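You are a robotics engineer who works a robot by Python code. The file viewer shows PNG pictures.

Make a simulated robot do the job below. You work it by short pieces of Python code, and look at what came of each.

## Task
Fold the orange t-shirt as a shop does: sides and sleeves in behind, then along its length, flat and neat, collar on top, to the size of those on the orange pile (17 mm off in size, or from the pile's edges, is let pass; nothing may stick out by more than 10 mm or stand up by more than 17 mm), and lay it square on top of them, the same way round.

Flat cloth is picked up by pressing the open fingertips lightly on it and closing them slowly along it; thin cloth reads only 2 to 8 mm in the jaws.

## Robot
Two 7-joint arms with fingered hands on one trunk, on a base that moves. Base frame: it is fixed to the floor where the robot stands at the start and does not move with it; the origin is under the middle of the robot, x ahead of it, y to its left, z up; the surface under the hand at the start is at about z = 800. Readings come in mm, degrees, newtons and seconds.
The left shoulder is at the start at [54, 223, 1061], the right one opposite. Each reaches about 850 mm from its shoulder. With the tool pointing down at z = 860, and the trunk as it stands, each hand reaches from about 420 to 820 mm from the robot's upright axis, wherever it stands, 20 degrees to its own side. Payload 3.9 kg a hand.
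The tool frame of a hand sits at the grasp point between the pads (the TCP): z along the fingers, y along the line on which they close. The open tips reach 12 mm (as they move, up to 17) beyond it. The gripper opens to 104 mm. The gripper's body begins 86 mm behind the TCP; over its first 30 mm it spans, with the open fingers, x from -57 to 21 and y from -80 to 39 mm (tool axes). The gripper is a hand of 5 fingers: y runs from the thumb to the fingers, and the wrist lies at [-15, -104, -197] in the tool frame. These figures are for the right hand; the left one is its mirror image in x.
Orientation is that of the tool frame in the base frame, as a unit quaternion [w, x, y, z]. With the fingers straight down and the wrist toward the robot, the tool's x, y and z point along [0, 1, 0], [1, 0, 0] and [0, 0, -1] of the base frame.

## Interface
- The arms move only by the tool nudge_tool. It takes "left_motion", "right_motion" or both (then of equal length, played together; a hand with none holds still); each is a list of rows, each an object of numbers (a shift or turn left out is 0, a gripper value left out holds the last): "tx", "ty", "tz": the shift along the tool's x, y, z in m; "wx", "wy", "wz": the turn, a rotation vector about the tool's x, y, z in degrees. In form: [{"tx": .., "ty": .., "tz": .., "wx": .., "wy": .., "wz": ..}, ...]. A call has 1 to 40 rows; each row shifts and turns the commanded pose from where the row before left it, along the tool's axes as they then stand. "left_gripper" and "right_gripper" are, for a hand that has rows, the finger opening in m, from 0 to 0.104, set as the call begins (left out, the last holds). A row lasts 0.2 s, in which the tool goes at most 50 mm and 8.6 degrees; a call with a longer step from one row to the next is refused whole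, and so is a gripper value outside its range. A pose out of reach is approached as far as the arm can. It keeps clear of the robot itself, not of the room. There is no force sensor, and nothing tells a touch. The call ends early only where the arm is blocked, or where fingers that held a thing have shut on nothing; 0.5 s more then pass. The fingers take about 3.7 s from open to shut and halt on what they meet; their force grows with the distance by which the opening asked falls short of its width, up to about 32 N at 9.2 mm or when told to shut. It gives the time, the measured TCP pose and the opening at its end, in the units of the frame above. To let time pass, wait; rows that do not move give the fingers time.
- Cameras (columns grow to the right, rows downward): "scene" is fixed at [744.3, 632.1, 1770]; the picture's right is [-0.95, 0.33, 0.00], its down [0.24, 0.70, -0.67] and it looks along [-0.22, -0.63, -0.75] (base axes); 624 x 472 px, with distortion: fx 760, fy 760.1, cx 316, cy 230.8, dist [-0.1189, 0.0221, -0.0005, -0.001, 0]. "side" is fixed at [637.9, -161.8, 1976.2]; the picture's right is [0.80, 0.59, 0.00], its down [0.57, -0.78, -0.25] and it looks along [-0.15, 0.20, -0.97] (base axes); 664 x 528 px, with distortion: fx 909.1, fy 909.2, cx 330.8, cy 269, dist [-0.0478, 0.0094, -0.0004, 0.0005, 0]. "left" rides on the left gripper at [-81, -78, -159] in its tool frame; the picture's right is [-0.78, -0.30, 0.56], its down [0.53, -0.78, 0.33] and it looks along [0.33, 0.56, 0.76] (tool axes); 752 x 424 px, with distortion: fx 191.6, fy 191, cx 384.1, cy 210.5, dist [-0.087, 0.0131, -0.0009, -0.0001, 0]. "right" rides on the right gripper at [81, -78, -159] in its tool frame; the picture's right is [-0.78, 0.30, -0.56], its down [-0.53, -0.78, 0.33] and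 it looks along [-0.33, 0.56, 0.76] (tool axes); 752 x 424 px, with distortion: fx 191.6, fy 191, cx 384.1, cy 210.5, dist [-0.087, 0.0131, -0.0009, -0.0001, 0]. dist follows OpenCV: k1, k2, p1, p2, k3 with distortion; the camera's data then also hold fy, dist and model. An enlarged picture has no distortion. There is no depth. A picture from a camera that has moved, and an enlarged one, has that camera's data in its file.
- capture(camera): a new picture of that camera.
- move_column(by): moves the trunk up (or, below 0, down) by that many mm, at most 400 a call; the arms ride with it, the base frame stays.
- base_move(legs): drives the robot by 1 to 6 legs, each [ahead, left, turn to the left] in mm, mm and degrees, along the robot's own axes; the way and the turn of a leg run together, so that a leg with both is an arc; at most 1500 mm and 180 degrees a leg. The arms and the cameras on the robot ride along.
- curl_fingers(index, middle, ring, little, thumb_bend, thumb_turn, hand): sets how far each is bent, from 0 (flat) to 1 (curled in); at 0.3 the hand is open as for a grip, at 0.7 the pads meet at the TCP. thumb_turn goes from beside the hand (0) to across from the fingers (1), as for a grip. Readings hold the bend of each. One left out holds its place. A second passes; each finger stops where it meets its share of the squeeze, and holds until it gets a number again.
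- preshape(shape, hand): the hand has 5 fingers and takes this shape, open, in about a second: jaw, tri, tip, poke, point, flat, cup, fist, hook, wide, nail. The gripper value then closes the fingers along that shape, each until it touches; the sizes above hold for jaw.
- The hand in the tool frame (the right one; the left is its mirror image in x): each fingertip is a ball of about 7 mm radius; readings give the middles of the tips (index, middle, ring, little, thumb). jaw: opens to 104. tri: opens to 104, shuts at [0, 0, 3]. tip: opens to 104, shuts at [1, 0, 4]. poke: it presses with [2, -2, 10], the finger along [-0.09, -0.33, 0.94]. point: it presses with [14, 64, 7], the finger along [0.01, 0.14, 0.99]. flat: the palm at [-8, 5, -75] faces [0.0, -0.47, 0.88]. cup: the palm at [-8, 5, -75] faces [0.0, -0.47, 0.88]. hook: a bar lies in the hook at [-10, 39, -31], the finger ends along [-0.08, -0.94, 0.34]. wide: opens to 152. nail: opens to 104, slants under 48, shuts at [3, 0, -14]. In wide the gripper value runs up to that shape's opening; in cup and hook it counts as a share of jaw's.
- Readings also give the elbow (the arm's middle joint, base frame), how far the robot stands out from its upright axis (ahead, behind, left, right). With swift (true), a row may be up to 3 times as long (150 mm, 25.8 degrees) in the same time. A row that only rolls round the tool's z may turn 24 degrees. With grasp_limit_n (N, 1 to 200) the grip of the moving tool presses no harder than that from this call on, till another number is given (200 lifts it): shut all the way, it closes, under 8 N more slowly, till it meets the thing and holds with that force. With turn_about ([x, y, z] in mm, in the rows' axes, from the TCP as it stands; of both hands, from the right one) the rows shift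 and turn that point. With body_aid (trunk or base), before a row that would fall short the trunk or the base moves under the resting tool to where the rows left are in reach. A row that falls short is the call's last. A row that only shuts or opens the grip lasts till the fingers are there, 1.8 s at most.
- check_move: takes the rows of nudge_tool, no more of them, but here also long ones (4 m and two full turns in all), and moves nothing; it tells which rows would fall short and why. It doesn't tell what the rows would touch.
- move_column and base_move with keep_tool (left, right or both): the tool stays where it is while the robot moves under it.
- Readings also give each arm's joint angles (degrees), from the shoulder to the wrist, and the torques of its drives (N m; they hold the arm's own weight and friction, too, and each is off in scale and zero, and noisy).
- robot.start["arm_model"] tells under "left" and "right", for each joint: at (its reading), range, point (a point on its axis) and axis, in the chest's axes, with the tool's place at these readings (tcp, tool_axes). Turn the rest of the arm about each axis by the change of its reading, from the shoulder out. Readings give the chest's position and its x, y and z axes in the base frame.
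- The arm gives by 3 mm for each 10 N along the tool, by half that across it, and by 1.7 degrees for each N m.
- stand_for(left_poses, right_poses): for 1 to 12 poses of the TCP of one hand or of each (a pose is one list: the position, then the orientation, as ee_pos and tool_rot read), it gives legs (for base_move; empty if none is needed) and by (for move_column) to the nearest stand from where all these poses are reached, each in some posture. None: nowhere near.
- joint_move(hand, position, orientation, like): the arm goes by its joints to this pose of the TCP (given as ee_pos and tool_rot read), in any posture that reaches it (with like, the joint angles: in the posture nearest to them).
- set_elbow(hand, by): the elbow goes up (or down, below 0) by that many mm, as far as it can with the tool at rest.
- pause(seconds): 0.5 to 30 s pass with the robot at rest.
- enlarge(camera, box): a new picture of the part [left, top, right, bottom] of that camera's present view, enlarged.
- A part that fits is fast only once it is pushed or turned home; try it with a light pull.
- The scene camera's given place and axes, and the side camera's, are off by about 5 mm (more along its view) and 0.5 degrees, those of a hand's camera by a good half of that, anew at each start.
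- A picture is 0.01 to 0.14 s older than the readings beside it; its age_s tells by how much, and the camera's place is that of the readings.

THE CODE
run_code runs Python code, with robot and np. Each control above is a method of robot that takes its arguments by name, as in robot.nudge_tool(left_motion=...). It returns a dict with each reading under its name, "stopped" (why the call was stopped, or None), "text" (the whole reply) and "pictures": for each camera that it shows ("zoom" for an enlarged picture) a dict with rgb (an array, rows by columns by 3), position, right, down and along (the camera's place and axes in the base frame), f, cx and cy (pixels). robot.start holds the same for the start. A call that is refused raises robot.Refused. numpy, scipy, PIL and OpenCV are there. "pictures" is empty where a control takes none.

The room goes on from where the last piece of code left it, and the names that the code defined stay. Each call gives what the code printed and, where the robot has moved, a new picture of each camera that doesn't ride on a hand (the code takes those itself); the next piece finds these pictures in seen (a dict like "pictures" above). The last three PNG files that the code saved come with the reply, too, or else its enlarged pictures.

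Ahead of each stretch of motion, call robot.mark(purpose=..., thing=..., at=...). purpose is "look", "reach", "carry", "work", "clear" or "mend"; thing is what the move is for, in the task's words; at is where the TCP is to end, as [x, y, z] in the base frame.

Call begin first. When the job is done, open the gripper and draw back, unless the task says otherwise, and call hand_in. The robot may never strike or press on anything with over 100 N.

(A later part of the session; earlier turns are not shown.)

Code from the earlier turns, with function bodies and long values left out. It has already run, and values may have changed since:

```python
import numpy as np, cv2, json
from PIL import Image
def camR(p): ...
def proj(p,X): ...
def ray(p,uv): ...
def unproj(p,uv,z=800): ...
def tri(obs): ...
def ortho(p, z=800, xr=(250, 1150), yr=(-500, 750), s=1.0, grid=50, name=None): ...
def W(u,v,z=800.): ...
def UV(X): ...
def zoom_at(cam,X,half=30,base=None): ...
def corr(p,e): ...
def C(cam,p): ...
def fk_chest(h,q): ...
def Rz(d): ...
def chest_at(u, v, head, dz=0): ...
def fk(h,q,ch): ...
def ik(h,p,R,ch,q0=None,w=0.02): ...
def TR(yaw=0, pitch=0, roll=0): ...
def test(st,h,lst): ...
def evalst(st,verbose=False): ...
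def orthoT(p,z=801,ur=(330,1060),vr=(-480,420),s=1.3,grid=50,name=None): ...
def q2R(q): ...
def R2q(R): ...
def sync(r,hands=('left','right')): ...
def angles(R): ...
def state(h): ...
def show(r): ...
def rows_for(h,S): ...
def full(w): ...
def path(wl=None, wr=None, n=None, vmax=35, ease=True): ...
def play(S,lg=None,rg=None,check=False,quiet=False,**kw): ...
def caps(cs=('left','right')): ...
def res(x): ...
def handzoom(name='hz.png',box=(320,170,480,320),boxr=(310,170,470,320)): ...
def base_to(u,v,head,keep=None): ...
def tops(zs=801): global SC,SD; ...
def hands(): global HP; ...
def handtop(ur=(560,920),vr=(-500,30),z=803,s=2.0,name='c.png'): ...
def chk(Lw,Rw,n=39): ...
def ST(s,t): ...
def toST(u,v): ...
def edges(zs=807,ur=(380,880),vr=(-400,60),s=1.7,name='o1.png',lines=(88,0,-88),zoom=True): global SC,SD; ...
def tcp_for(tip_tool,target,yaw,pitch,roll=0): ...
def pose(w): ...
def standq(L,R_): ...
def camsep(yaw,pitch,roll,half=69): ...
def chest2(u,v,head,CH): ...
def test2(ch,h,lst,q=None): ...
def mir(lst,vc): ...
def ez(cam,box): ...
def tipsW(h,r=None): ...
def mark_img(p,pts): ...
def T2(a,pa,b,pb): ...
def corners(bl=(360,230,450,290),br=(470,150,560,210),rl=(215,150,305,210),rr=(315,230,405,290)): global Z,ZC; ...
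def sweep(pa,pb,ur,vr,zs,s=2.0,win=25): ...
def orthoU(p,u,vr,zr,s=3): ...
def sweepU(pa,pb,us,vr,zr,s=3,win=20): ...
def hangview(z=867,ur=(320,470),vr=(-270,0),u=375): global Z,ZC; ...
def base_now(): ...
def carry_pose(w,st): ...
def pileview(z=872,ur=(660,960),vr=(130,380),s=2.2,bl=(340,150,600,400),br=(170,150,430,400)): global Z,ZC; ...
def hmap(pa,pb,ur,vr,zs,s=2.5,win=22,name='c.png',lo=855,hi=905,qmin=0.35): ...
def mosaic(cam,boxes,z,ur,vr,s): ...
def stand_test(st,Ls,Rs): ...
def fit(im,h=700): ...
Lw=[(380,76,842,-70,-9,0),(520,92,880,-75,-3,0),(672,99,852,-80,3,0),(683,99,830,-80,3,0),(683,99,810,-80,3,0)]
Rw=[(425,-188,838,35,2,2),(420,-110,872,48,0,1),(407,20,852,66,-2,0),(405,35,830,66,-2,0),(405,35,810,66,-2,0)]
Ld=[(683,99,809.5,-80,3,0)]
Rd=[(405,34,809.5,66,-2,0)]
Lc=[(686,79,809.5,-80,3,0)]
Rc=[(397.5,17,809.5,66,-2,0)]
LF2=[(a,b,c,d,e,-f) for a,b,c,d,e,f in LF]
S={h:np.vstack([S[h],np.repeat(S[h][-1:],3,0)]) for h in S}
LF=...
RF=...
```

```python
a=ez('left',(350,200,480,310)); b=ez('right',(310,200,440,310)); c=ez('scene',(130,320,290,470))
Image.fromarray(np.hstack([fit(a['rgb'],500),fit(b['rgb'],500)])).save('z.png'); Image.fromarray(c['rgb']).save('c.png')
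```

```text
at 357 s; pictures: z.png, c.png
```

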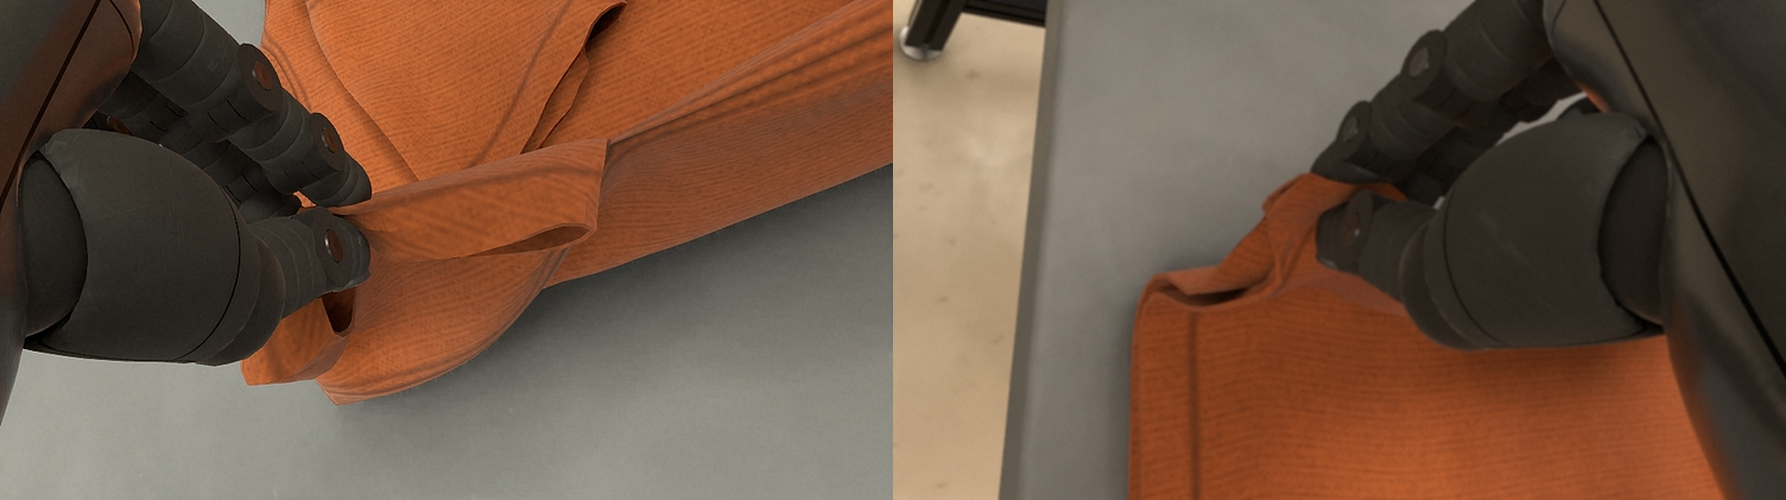

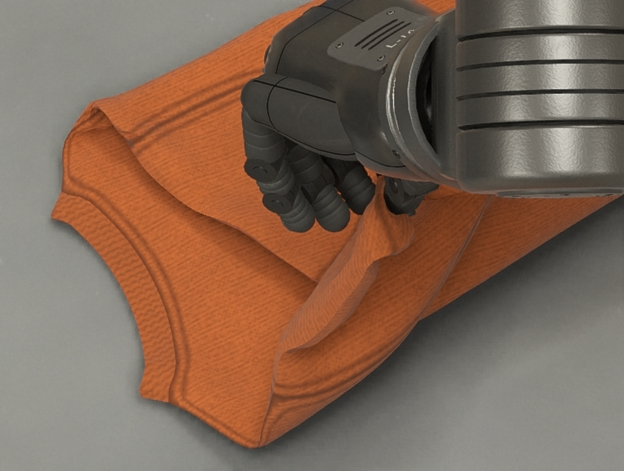

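```python
LF=[(686,-92,908,-80,1,6),(686,-131,868,-80,0,6),(686,-142,836,-80,0,6)]
RF=[(396,-62,861,66,7,0),(395,-80,842,66,10,0),(394,-86,826,66,12,0)]
assert chk(LF,RF)
r=play(path(LF,RF,vmax=18))
edges(zs=807,ur=(320,860),vr=(-270,60),s=1.9,lines=())
hands()
```

```text
every row is in reach
t 360.7 stopped None
left uv [ 686.3 -143.4  834.6] ang [-80.    0.1   6. ] dcmd [ 0.3 -1.4 -1.4] w 0.0
   q [ 84.8   0.9 -49.   35.8  75.5 -73.8 -57.6] tq [18.89, -1.57, 3.03, 5.41, 0.5, 0.58, 0.16] elb [383.8  77.4 995. ]
   tips [[-5.8, 5.0, 4.3], [10.7, 1.2, 3.8], [27.4, -0.1, 0.4], [43.3, 2.2, -12.2], [1.1, -8.7, 3.9]] bend [0.69, 0.71, 0.72, 0.72, 0.7, 1.0]
right uv [394.2 -86.8 825.2] ang [66.1 11.9 -0.2] dcmd [ 0.2 -0.8 -0.8] w 0.0
   q [  81.    33.8  -84.4  126.  -128.4   51.4 -148. ] tq [7.66, -0.16, 6.34, 2.02, -0.5, -0.72, 0.02] elb [ 331.  -524.4  977. ]
   tips [[7.2, 4.4, 4.7], [-9.4, 3.2, 4.8], [-27.4, -0.5, 0.0], [-42.2, 2.2, -12.0], [0.2, -5.5, 2.8]] bend [0.69, 0.7, 0.72, 0.72, 0.7, 1.0]
at 361 s; pictures: scene, side, o1.png, h.png
```

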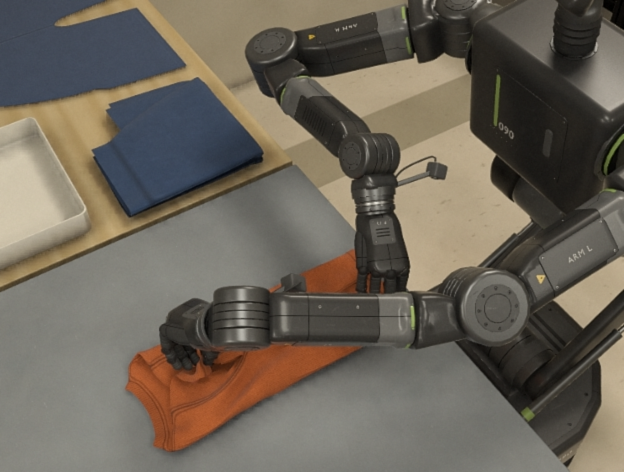

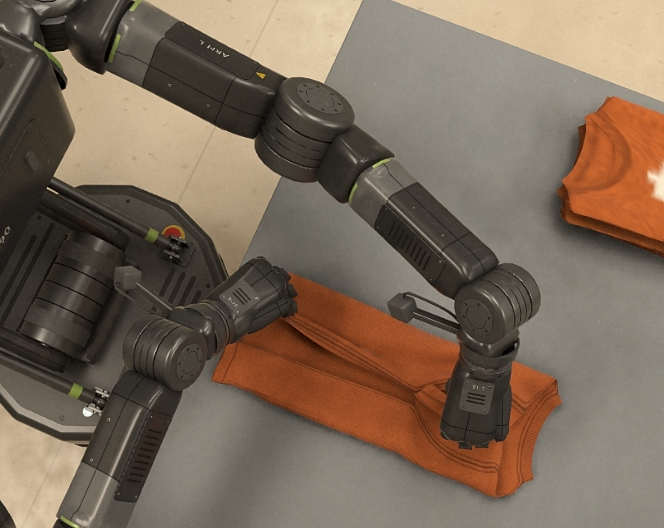

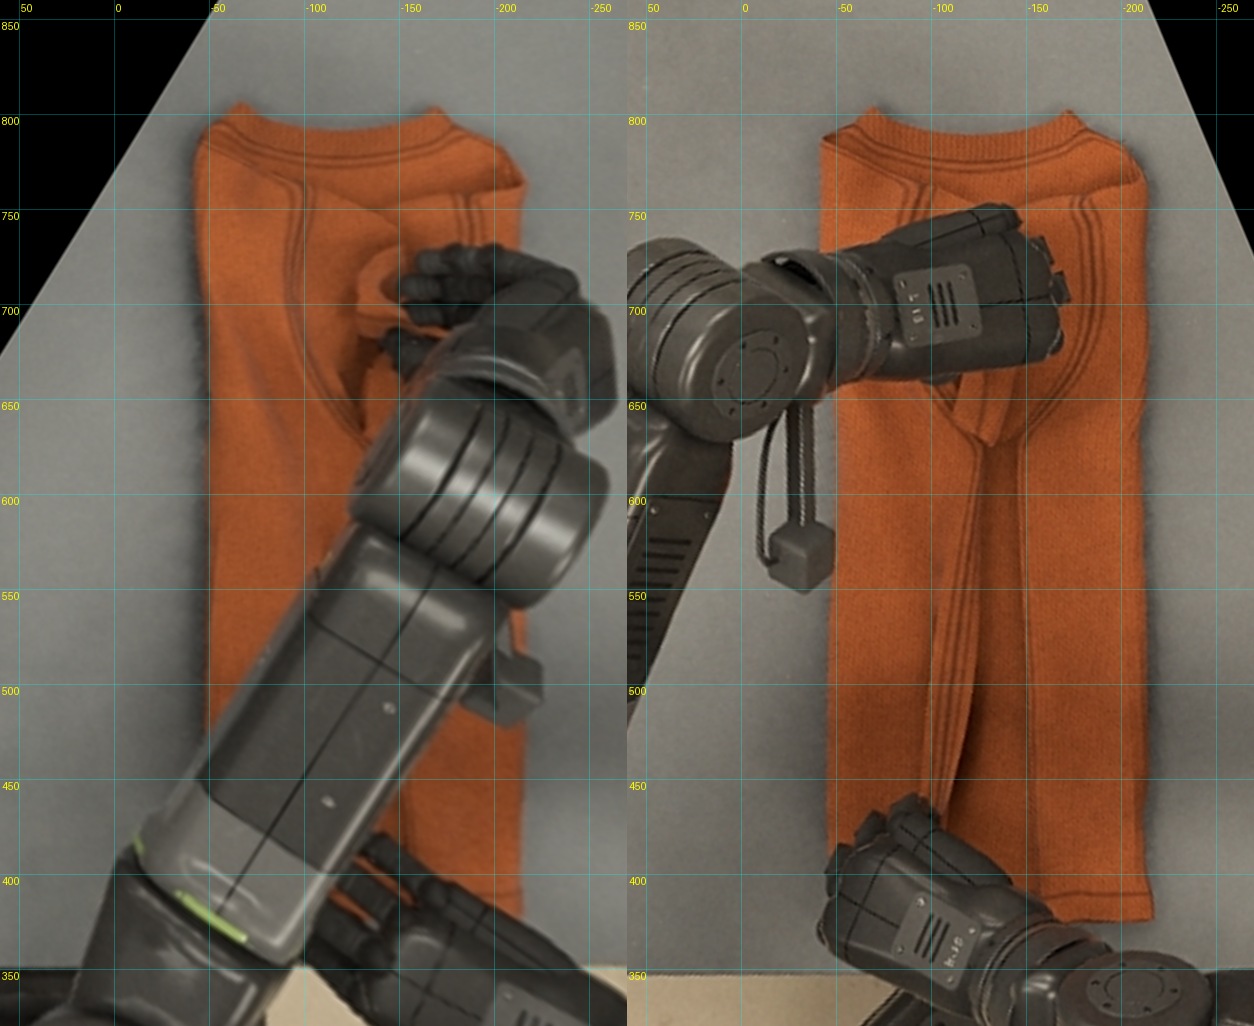

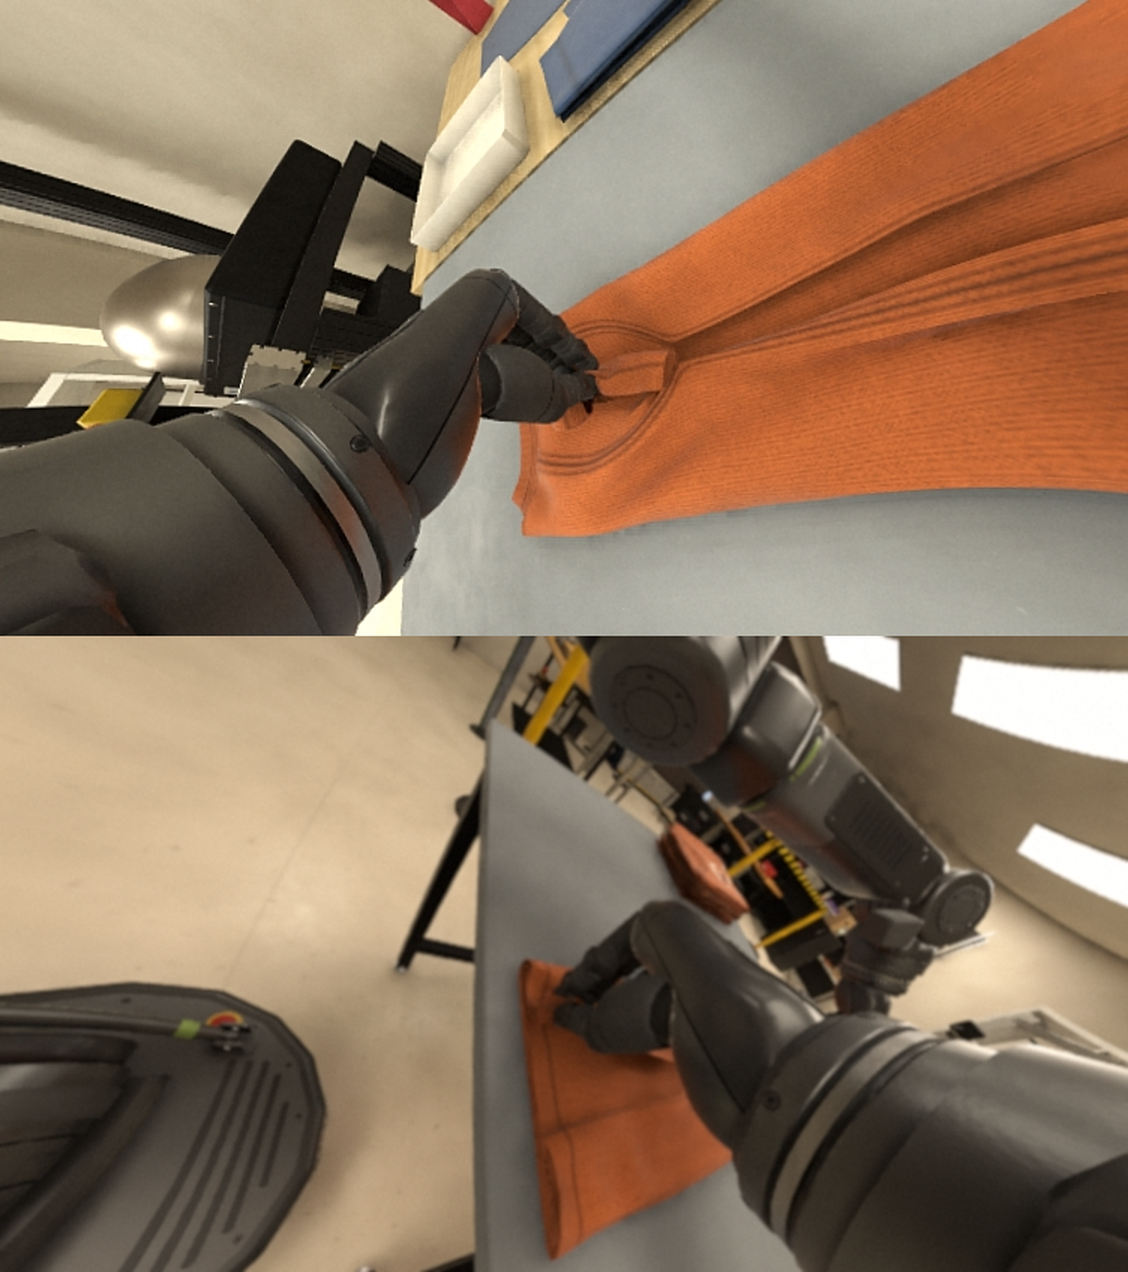

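```python
LF=[(686,-128,850,-80,0,6),(686,-120,846,-80,0,6),(686,-123,830,-80,0,6)]
RF=[(394,-76,836,66,12,0),(394,-69,833,66,12,0),(394,-70,823,66,12,0)]
assert chk(LF,RF,n=10)
r=play(path(LF,RF,n=8))
edges(zs=807,ur=(320,860),vr=(-270,60),s=1.9,lines=())
hands()
A=orthoT(C('right',ez('right',(300,170,470,424))),z=807,ur=(340,460),vr=(-240,0),s=4,grid=20); A.save('c.png')
```

```text
every row is in reach
t 362.6 stopped None
left uv [ 686.4 -123.4  829.1] ang [-80.    0.1   6. ] dcmd [ 0.4 -0.4 -0.9] w 0.0
   q [ 84.1   4.  -51.   38.1  78.1 -73.7 -58.1] tq [18.28, -1.36, 3.38, 5.32, 0.42, 0.64, 0.2] elb [382.8  95.1 991. ]
   tips [[-5.8, 5.0, 4.3], [10.7, 1.2, 3.8], [27.4, -0.1, 0.4], [43.3, 2.2, -12.2], [1.1, -8.7, 3.9]] bend [0.69, 0.71, 0.72, 0.72, 0.7, 1.0]
right uv [393.6 -70.8 822. ] ang [66.1 11.9 -0.2] dcmd [-0.4 -0.8 -1. ] w 0.0
   q [  80.4   30.7  -84.6  124.4 -130.3   52.3 -146.5] tq [7.69, 0.37, 5.95, 2.65, -0.51, -0.75, -0.08] elb [ 338.8 -508.8  972. ]
   tips [[7.2, 4.4, 4.7], [-9.4, 3.2, 4.8], [-27.4, -0.5, 0.0], [-42.2, 2.2, -12.0], [0.2, -5.5, 2.8]] bend [0.69, 0.7, 0.72, 0.72, 0.7, 1.0]
at 363 s; pictures: scene, side, o1.png, h.png, c.png
```

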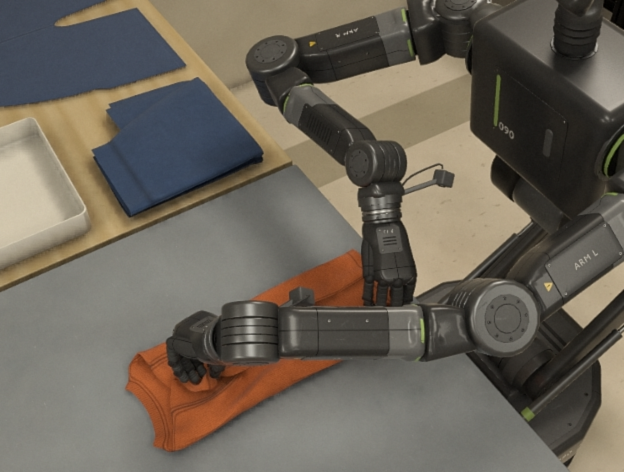

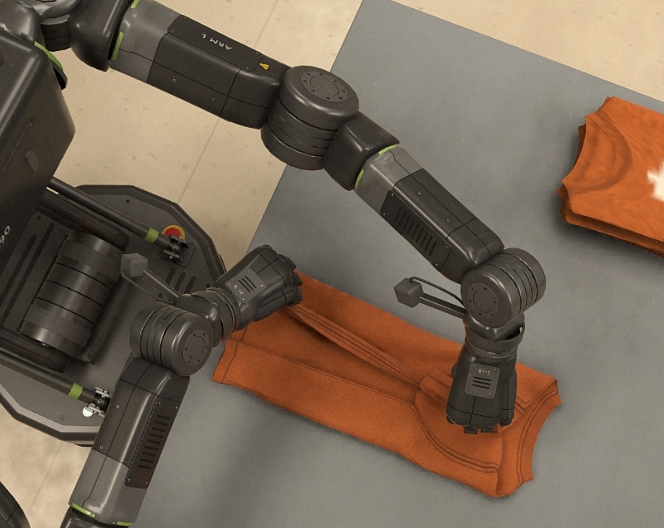

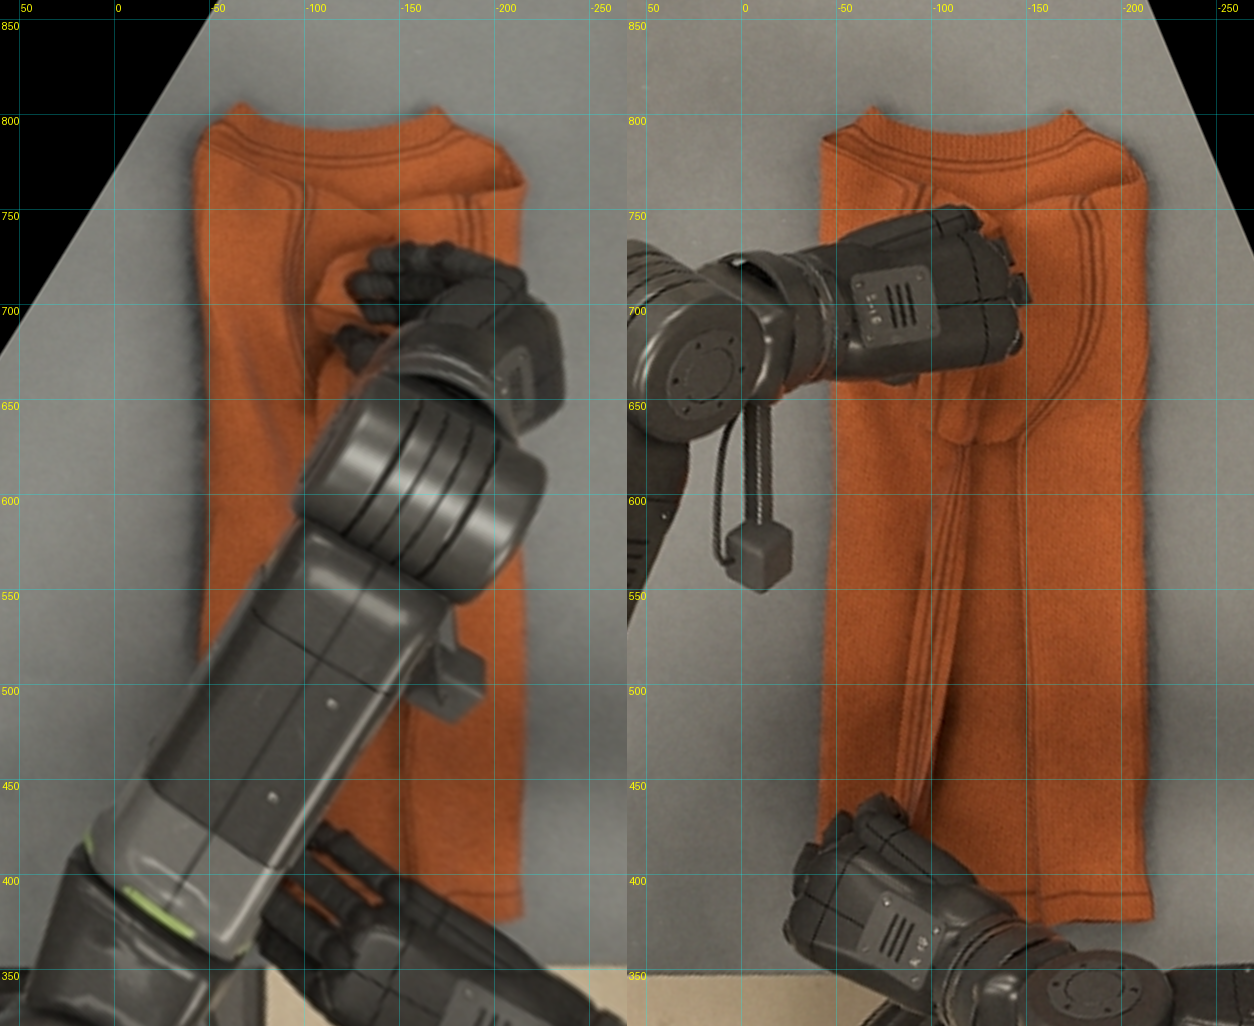

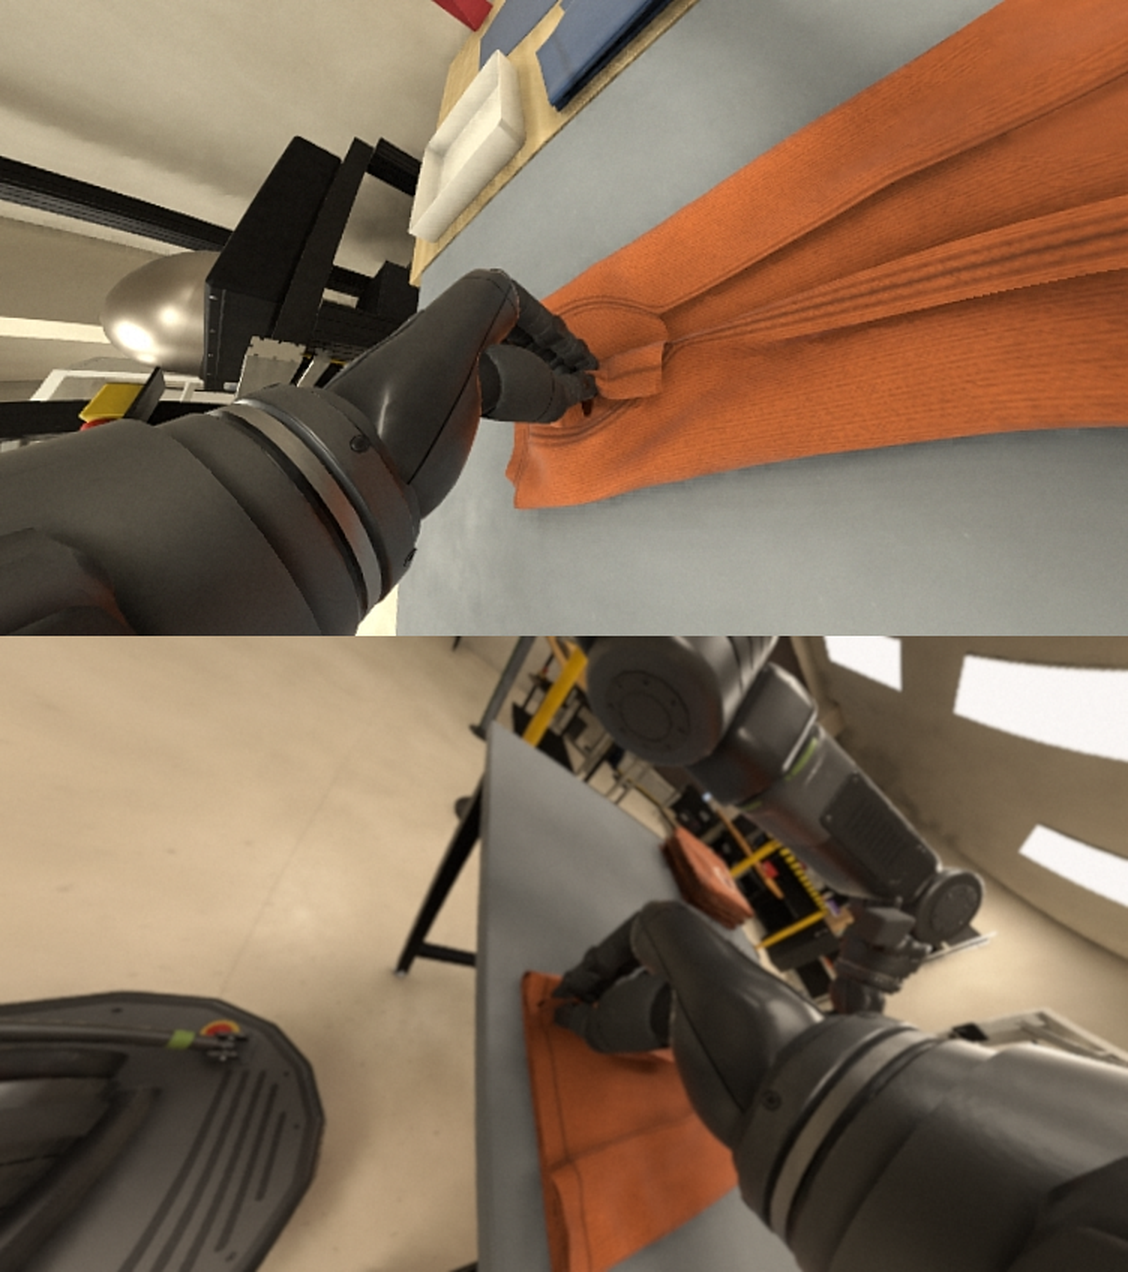

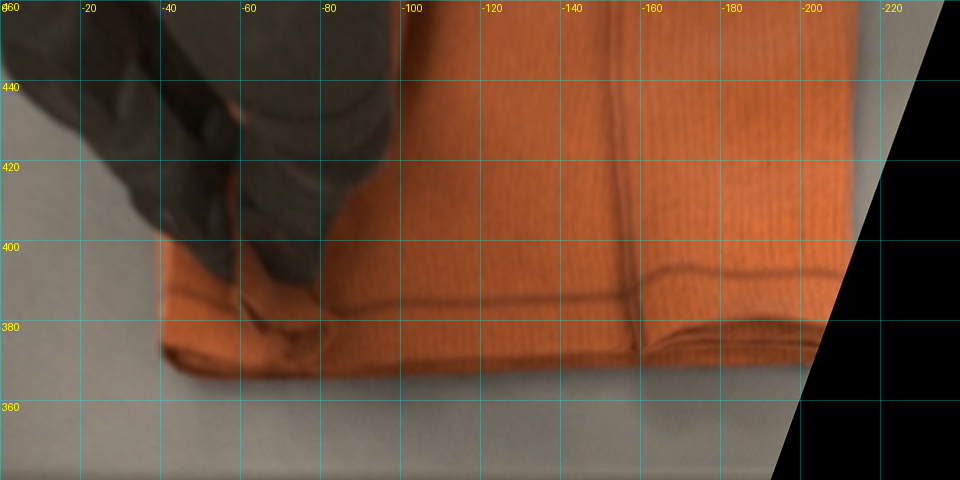

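```python
LF=[(686,-104,868,-80,0,6),(686,-72,900,-80,1,6),(686,-48,914,-80,1,6)]
LG=[(686,-82,900,-80,1,6),(686,-110,866,-80,0,6),(686,-120,831,-80,0,6)]
assert chk(LF+LG,None,n=20)
r=play(path(LF+LG,None,vmax=16))
edges(zs=807,ur=(320,860),vr=(-270,60),s=1.9,lines=())
hands()
```

```text
every row is in reach
t 366.9 stopped None
left uv [ 686.1 -120.4  829.6] ang [-80.    0.    5.8] dcmd [ 0.1 -0.4 -1.4] w 0.0
   q [ 84.4   4.6 -51.8  38.5  79.1 -73.8 -58. ] tq [18.16, -1.76, 3.59, 4.68, 0.46, 0.56, 0.15] elb [383.5  98.  991. ]
   tips [[-5.8, 5.0, 4.3], [10.7, 1.2, 3.8], [27.4, -0.1, 0.4], [43.3, 2.2, -12.2], [1.1, -8.7, 3.9]] bend [0.69, 0.71, 0.72, 0.72, 0.7, 1.0]
right uv [393.9 -70.7 822.2] ang [66.1 11.9 -0.2] dcmd [-0.1 -0.7 -0.8] w 0.0
   q [  80.7   30.7  -84.5  124.6 -130.1   52.5 -146.4] tq [7.71, -0.08, 6.19, 2.18, -0.42, -0.72, -0.04] elb [ 338.8 -508.8  971. ]
   tips [[7.2, 4.4, 4.7], [-9.4, 3.2, 4.8], [-27.4, -0.5, 0.0], [-42.2, 2.2, -12.0], [0.2, -5.5, 2.8]] bend [0.69, 0.7, 0.72, 0.72, 0.7, 1.0]
at 367 s; pictures: scene, side, o1.png, h.png
```

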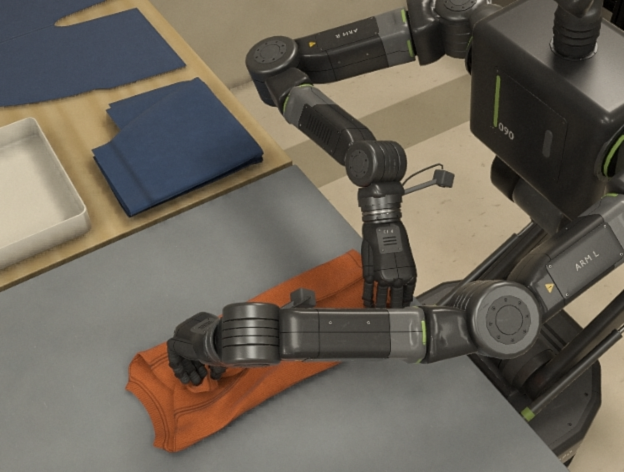

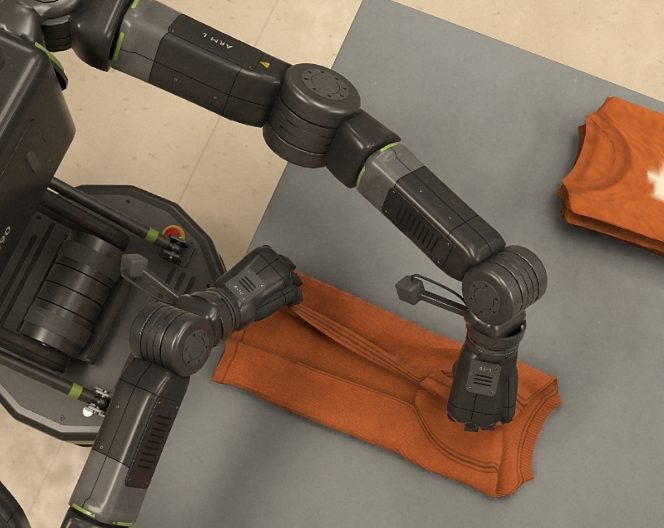

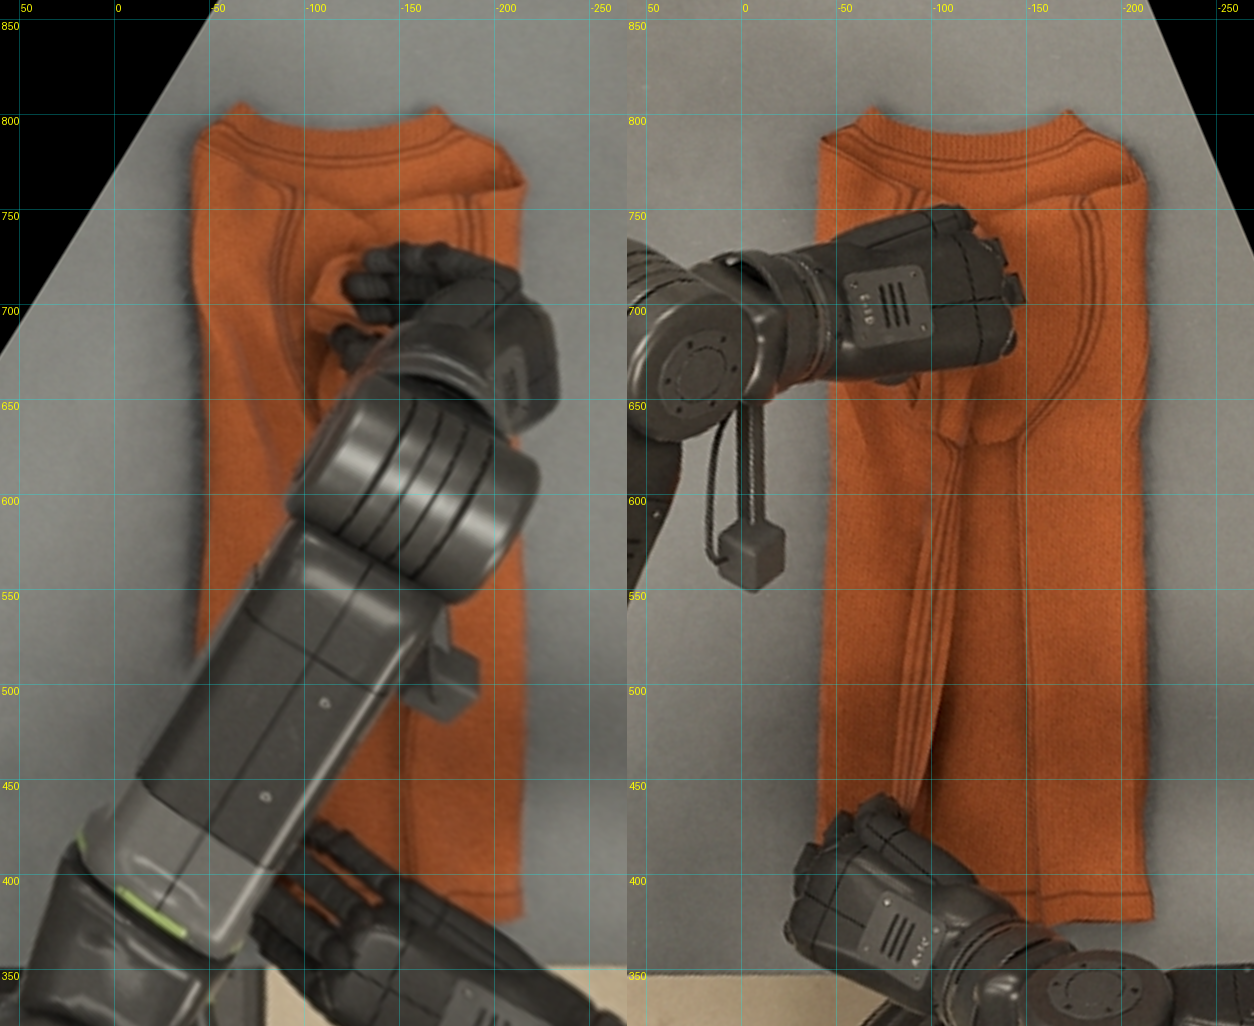

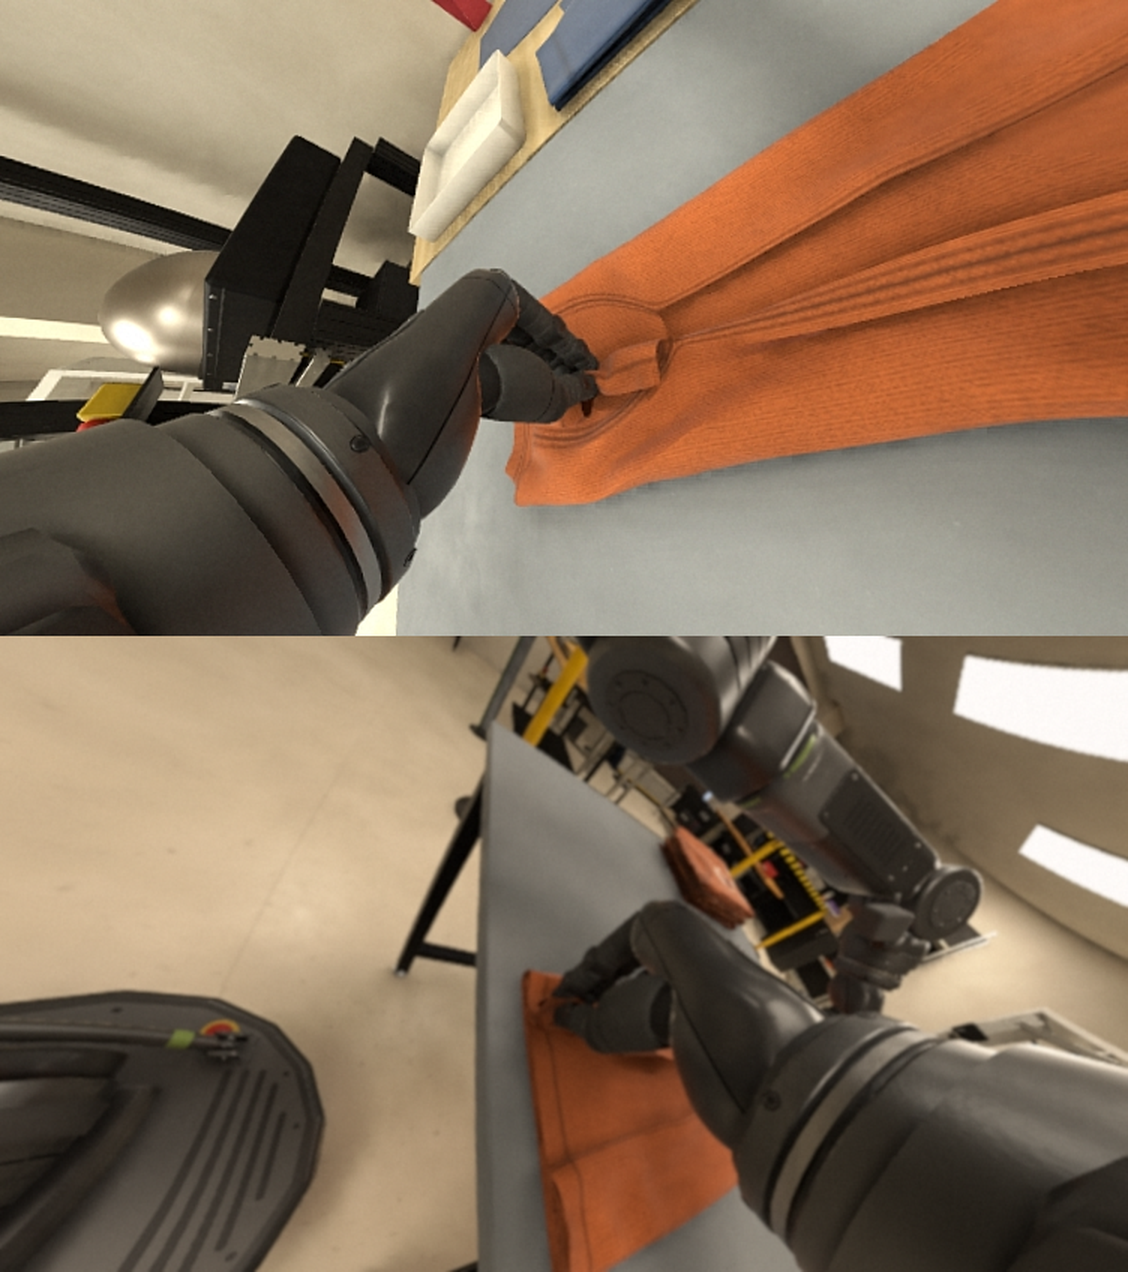

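```python
robot.mark(purpose='clear',thing='orange t-shirt left side',at=W(686,-122,836).tolist())
S=path([(686,-122,835,-80,2,6)],[(394,-78,829,66,10,0)],n=10,ease=False)
r=play(S,lg=72,rg=48)
print(UV(tipsW('left')))
edges(zs=812,ur=(320,860),vr=(-270,60),s=1.9,lines=())
a=ez('left',(330,170,490,310)); b=ez('right',(300,180,460,320))
Image.fromarray(np.hstack([fit(a['rgb'],600),fit(b['rgb'],600)])).save('z.png')
```

```text
t 369.2 stopped None
left uv [ 686.2 -122.2  833.7] ang [-79.9   1.7   5.9] dcmd [ 0.2 -0.2 -1.3] w 68.6
   q [ 83.9   5.3 -50.9  39.9  79.7 -73.4 -57.9] tq [19.07, -1.71, 3.93, 4.83, 0.55, 0.48, 0.21] elb [382.5 102.4 988. ]
   tips [[-6.4, 42.8, 3.4], [10.5, 43.0, 4.3], [26.3, 44.9, -0.3], [42.6, 45.9, -13.6], [0.3, -43.9, 3.2]] bend [0.43, 0.42, 0.42, 0.42, 0.44, 0.99]
right uv [393.6 -78.4 828.2] ang [66.1 10.3 -0.1] dcmd [-0.4 -0.4 -0.8] w 47.9
   q [  82.5   31.3  -84.3  124.9 -127.    53.8 -147.2] tq [8.49, 0.37, 6.41, 2.4, -0.61, -0.7, 0.01] elb [ 340.  -512.2  981. ]
   tips [[6.5, 31.2, 3.8], [-10.9, 31.1, 3.7], [-26.1, 31.3, -1.0], [-42.9, 33.5, -12.5], [0.0, -32.4, 2.9]] bend [0.51, 0.52, 0.52, 0.51, 0.52, 1.0]
[[ 687.8 -165.5  830.9]
 [ 704.5 -162.7  831.8]
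 [ 719.8 -161.8  838. ]
 [ 734.5 -159.7  852.9]
 [ 679.2  -79.   829.3]]
at 369 s; pictures: scene, side, o1.png
```

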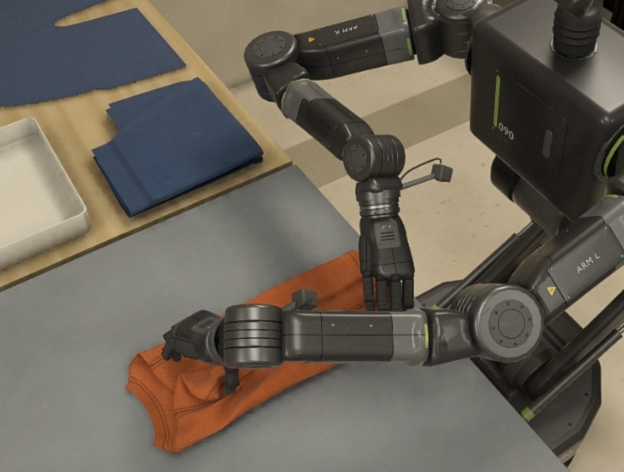

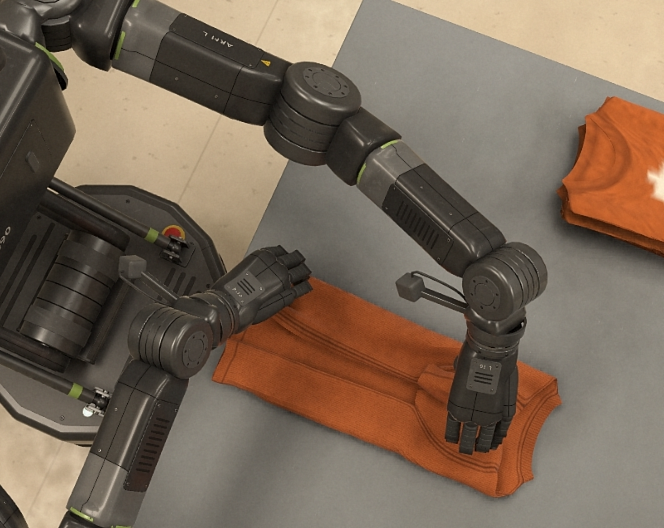

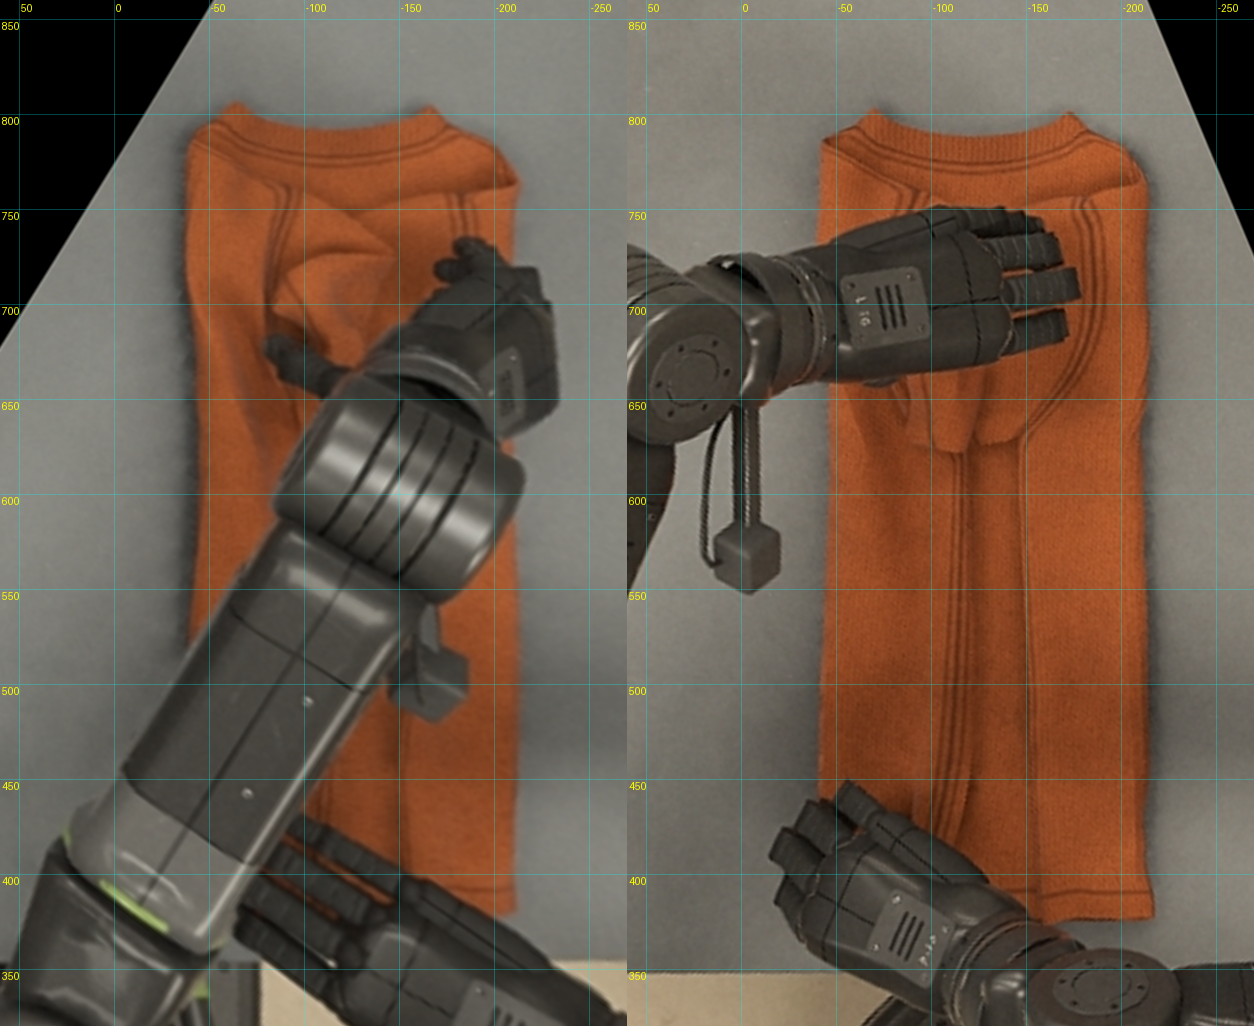

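View /tmp/z.png

```text
The path /tmp/z.png does not exist. Please provide a valid path.
```

```python
a=ez('left',(330,170,490,310)); b=ez('right',(300,180,460,320)); c=ez('scene',(130,310,290,460))
Image.fromarray(np.hstack([fit(a['rgb'],560),fit(b['rgb'],560)])).save('z2.png'); Image.fromarray(c['rgb']).save('c.png')
```

```text
at 369 s; pictures: z2.png, c.png
```

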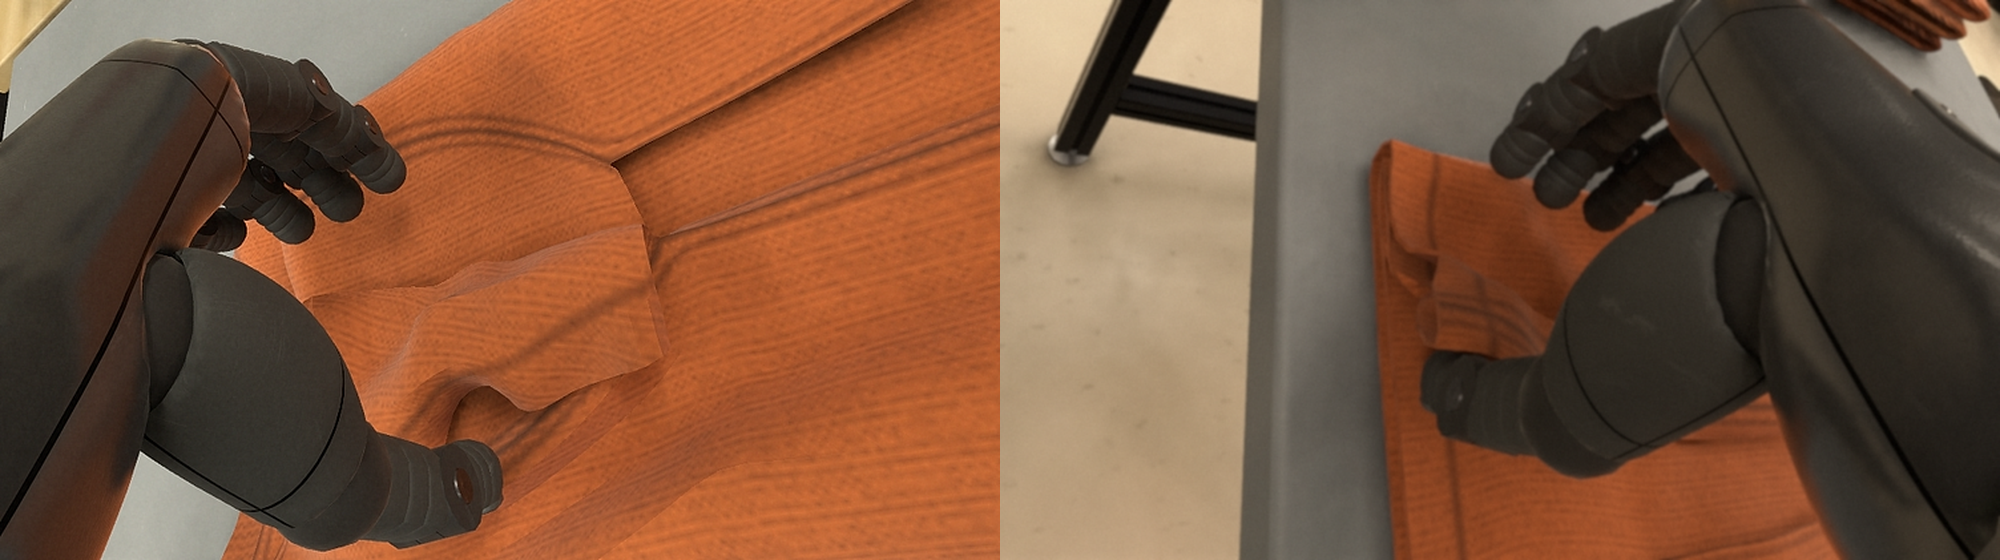

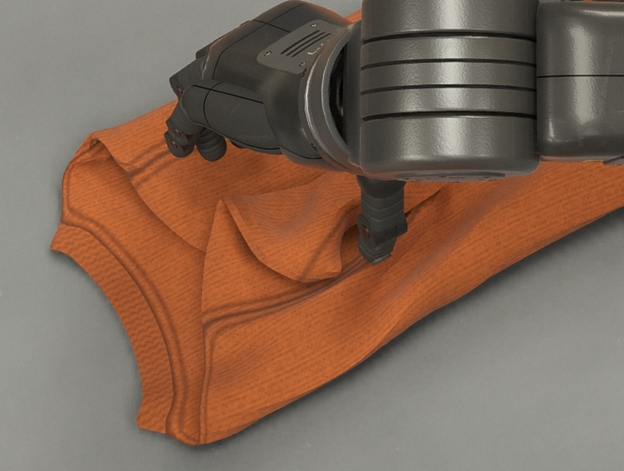

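```python
def at(tip,P,yaw,pitch,roll=0):
    X=W(*P)-TR(yaw,pitch,roll)@np.array(tip,float); return tuple(np.round(UV(X),1).tolist())+(yaw,pitch,roll)
th=(0.3,-43.9,3.2); mf=(-2,31.2,3.8)
Lw=[at(th,(686,-74,823),-74,10,6),at(th,(688,-82,818.5),-70,12,6),at(th,(690,-125,821),-66,14,6),at(th,(694,-175,823),-60,16,6),at(th,(694,-190,828),-58,16,6),at(th,(690,-188,852),-50,14,4)]
Rw=[at(mf,(402,-48,826),66,2,0),at(mf,(398,-56,817),66,-6,0),at(mf,(398,-85,817),64,-6,0),at(mf,(398,-112,817),60,-6,0),at(mf,(400,-124,822),58,-6,0),at(mf,(420,-140,850),50,-3,0)]
print(Lw);print(Rw)
robot.mark(purpose='work',thing='orange t-shirt left cuff',at=W(*Lw[3][:3]).tolist())
if chk(Lw,Rw):
    r=play(path(Lw,Rw,vmax=15))
    edges(zs=810,ur=(320,860),vr=(-270,60),s=1.9,lines=())
    hands()
```

```text
[(697.2, -115.2, 833.7, -74, 10, 6), (701.9, -122.0, 830.7, -70, 12, 6), (706.4, -163.5, 834.7, -66, 14, 6), (714.1, -211.1, 838.1, -60, 16, 6), (715.4, -225.4, 843.1, -58, 16, 6), (716.5, -220.4, 865.7, -50, 14, 4)]
[(387.4, -75.8, 828.7, 66, 2, 0), (383.7, -83.2, 824.0, 66, -6, 0), (382.8, -111.7, 824.0, 64, -6, 0), (381.0, -137.5, 824.0, 60, -6, 0), (382.1, -148.9, 829.0, 58, -6, 0), (398.6, -162.4, 855.4, 50, -3, 0)]
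every row is in reach
t 373.7 stopped None
left uv [ 716.8 -221.2  864.1] ang [-49.9  14.    3.9] dcmd [ 0.3 -0.8 -1.6] w 68.6
   q [ 80.9  -0.6 -52.   49.1  57.5 -53.2 -13.8] tq [18.3, -2.02, 3.87, 5.54, 0.13, 0.87, 0.22] elb [377.4  67.6 972. ]
   tips [[-6.4, 42.8, 3.4], [10.5, 43.0, 4.3], [26.3, 44.9, -0.3], [42.6, 45.9, -13.6], [0.3, -43.9, 3.2]] bend [0.43, 0.42, 0.42, 0.42, 0.44, 0.99]
right uv [ 398.2 -164.1  854.2] ang [49.8 -3.   0.1] dcmd [-0.4 -1.7 -1.2] w 47.9
   q [  91.2   38.2  -82.4  129.3 -115.6   70.4 -136.6] tq [7.98, 0.3, 6.27, 0.79, -0.62, -0.54, -0.09] elb [ 329.1 -545.6 1028. ]
   tips [[6.5, 31.2, 3.8], [-10.9, 31.1, 3.7], [-26.1, 31.3, -1.0], [-42.9, 33.5, -12.5], [0.0, -32.4, 2.9]] bend [0.51, 0.51, 0.52, 0.51, 0.52, 1.0]
at 374 s; pictures: scene, side, o1.png, h.png
```

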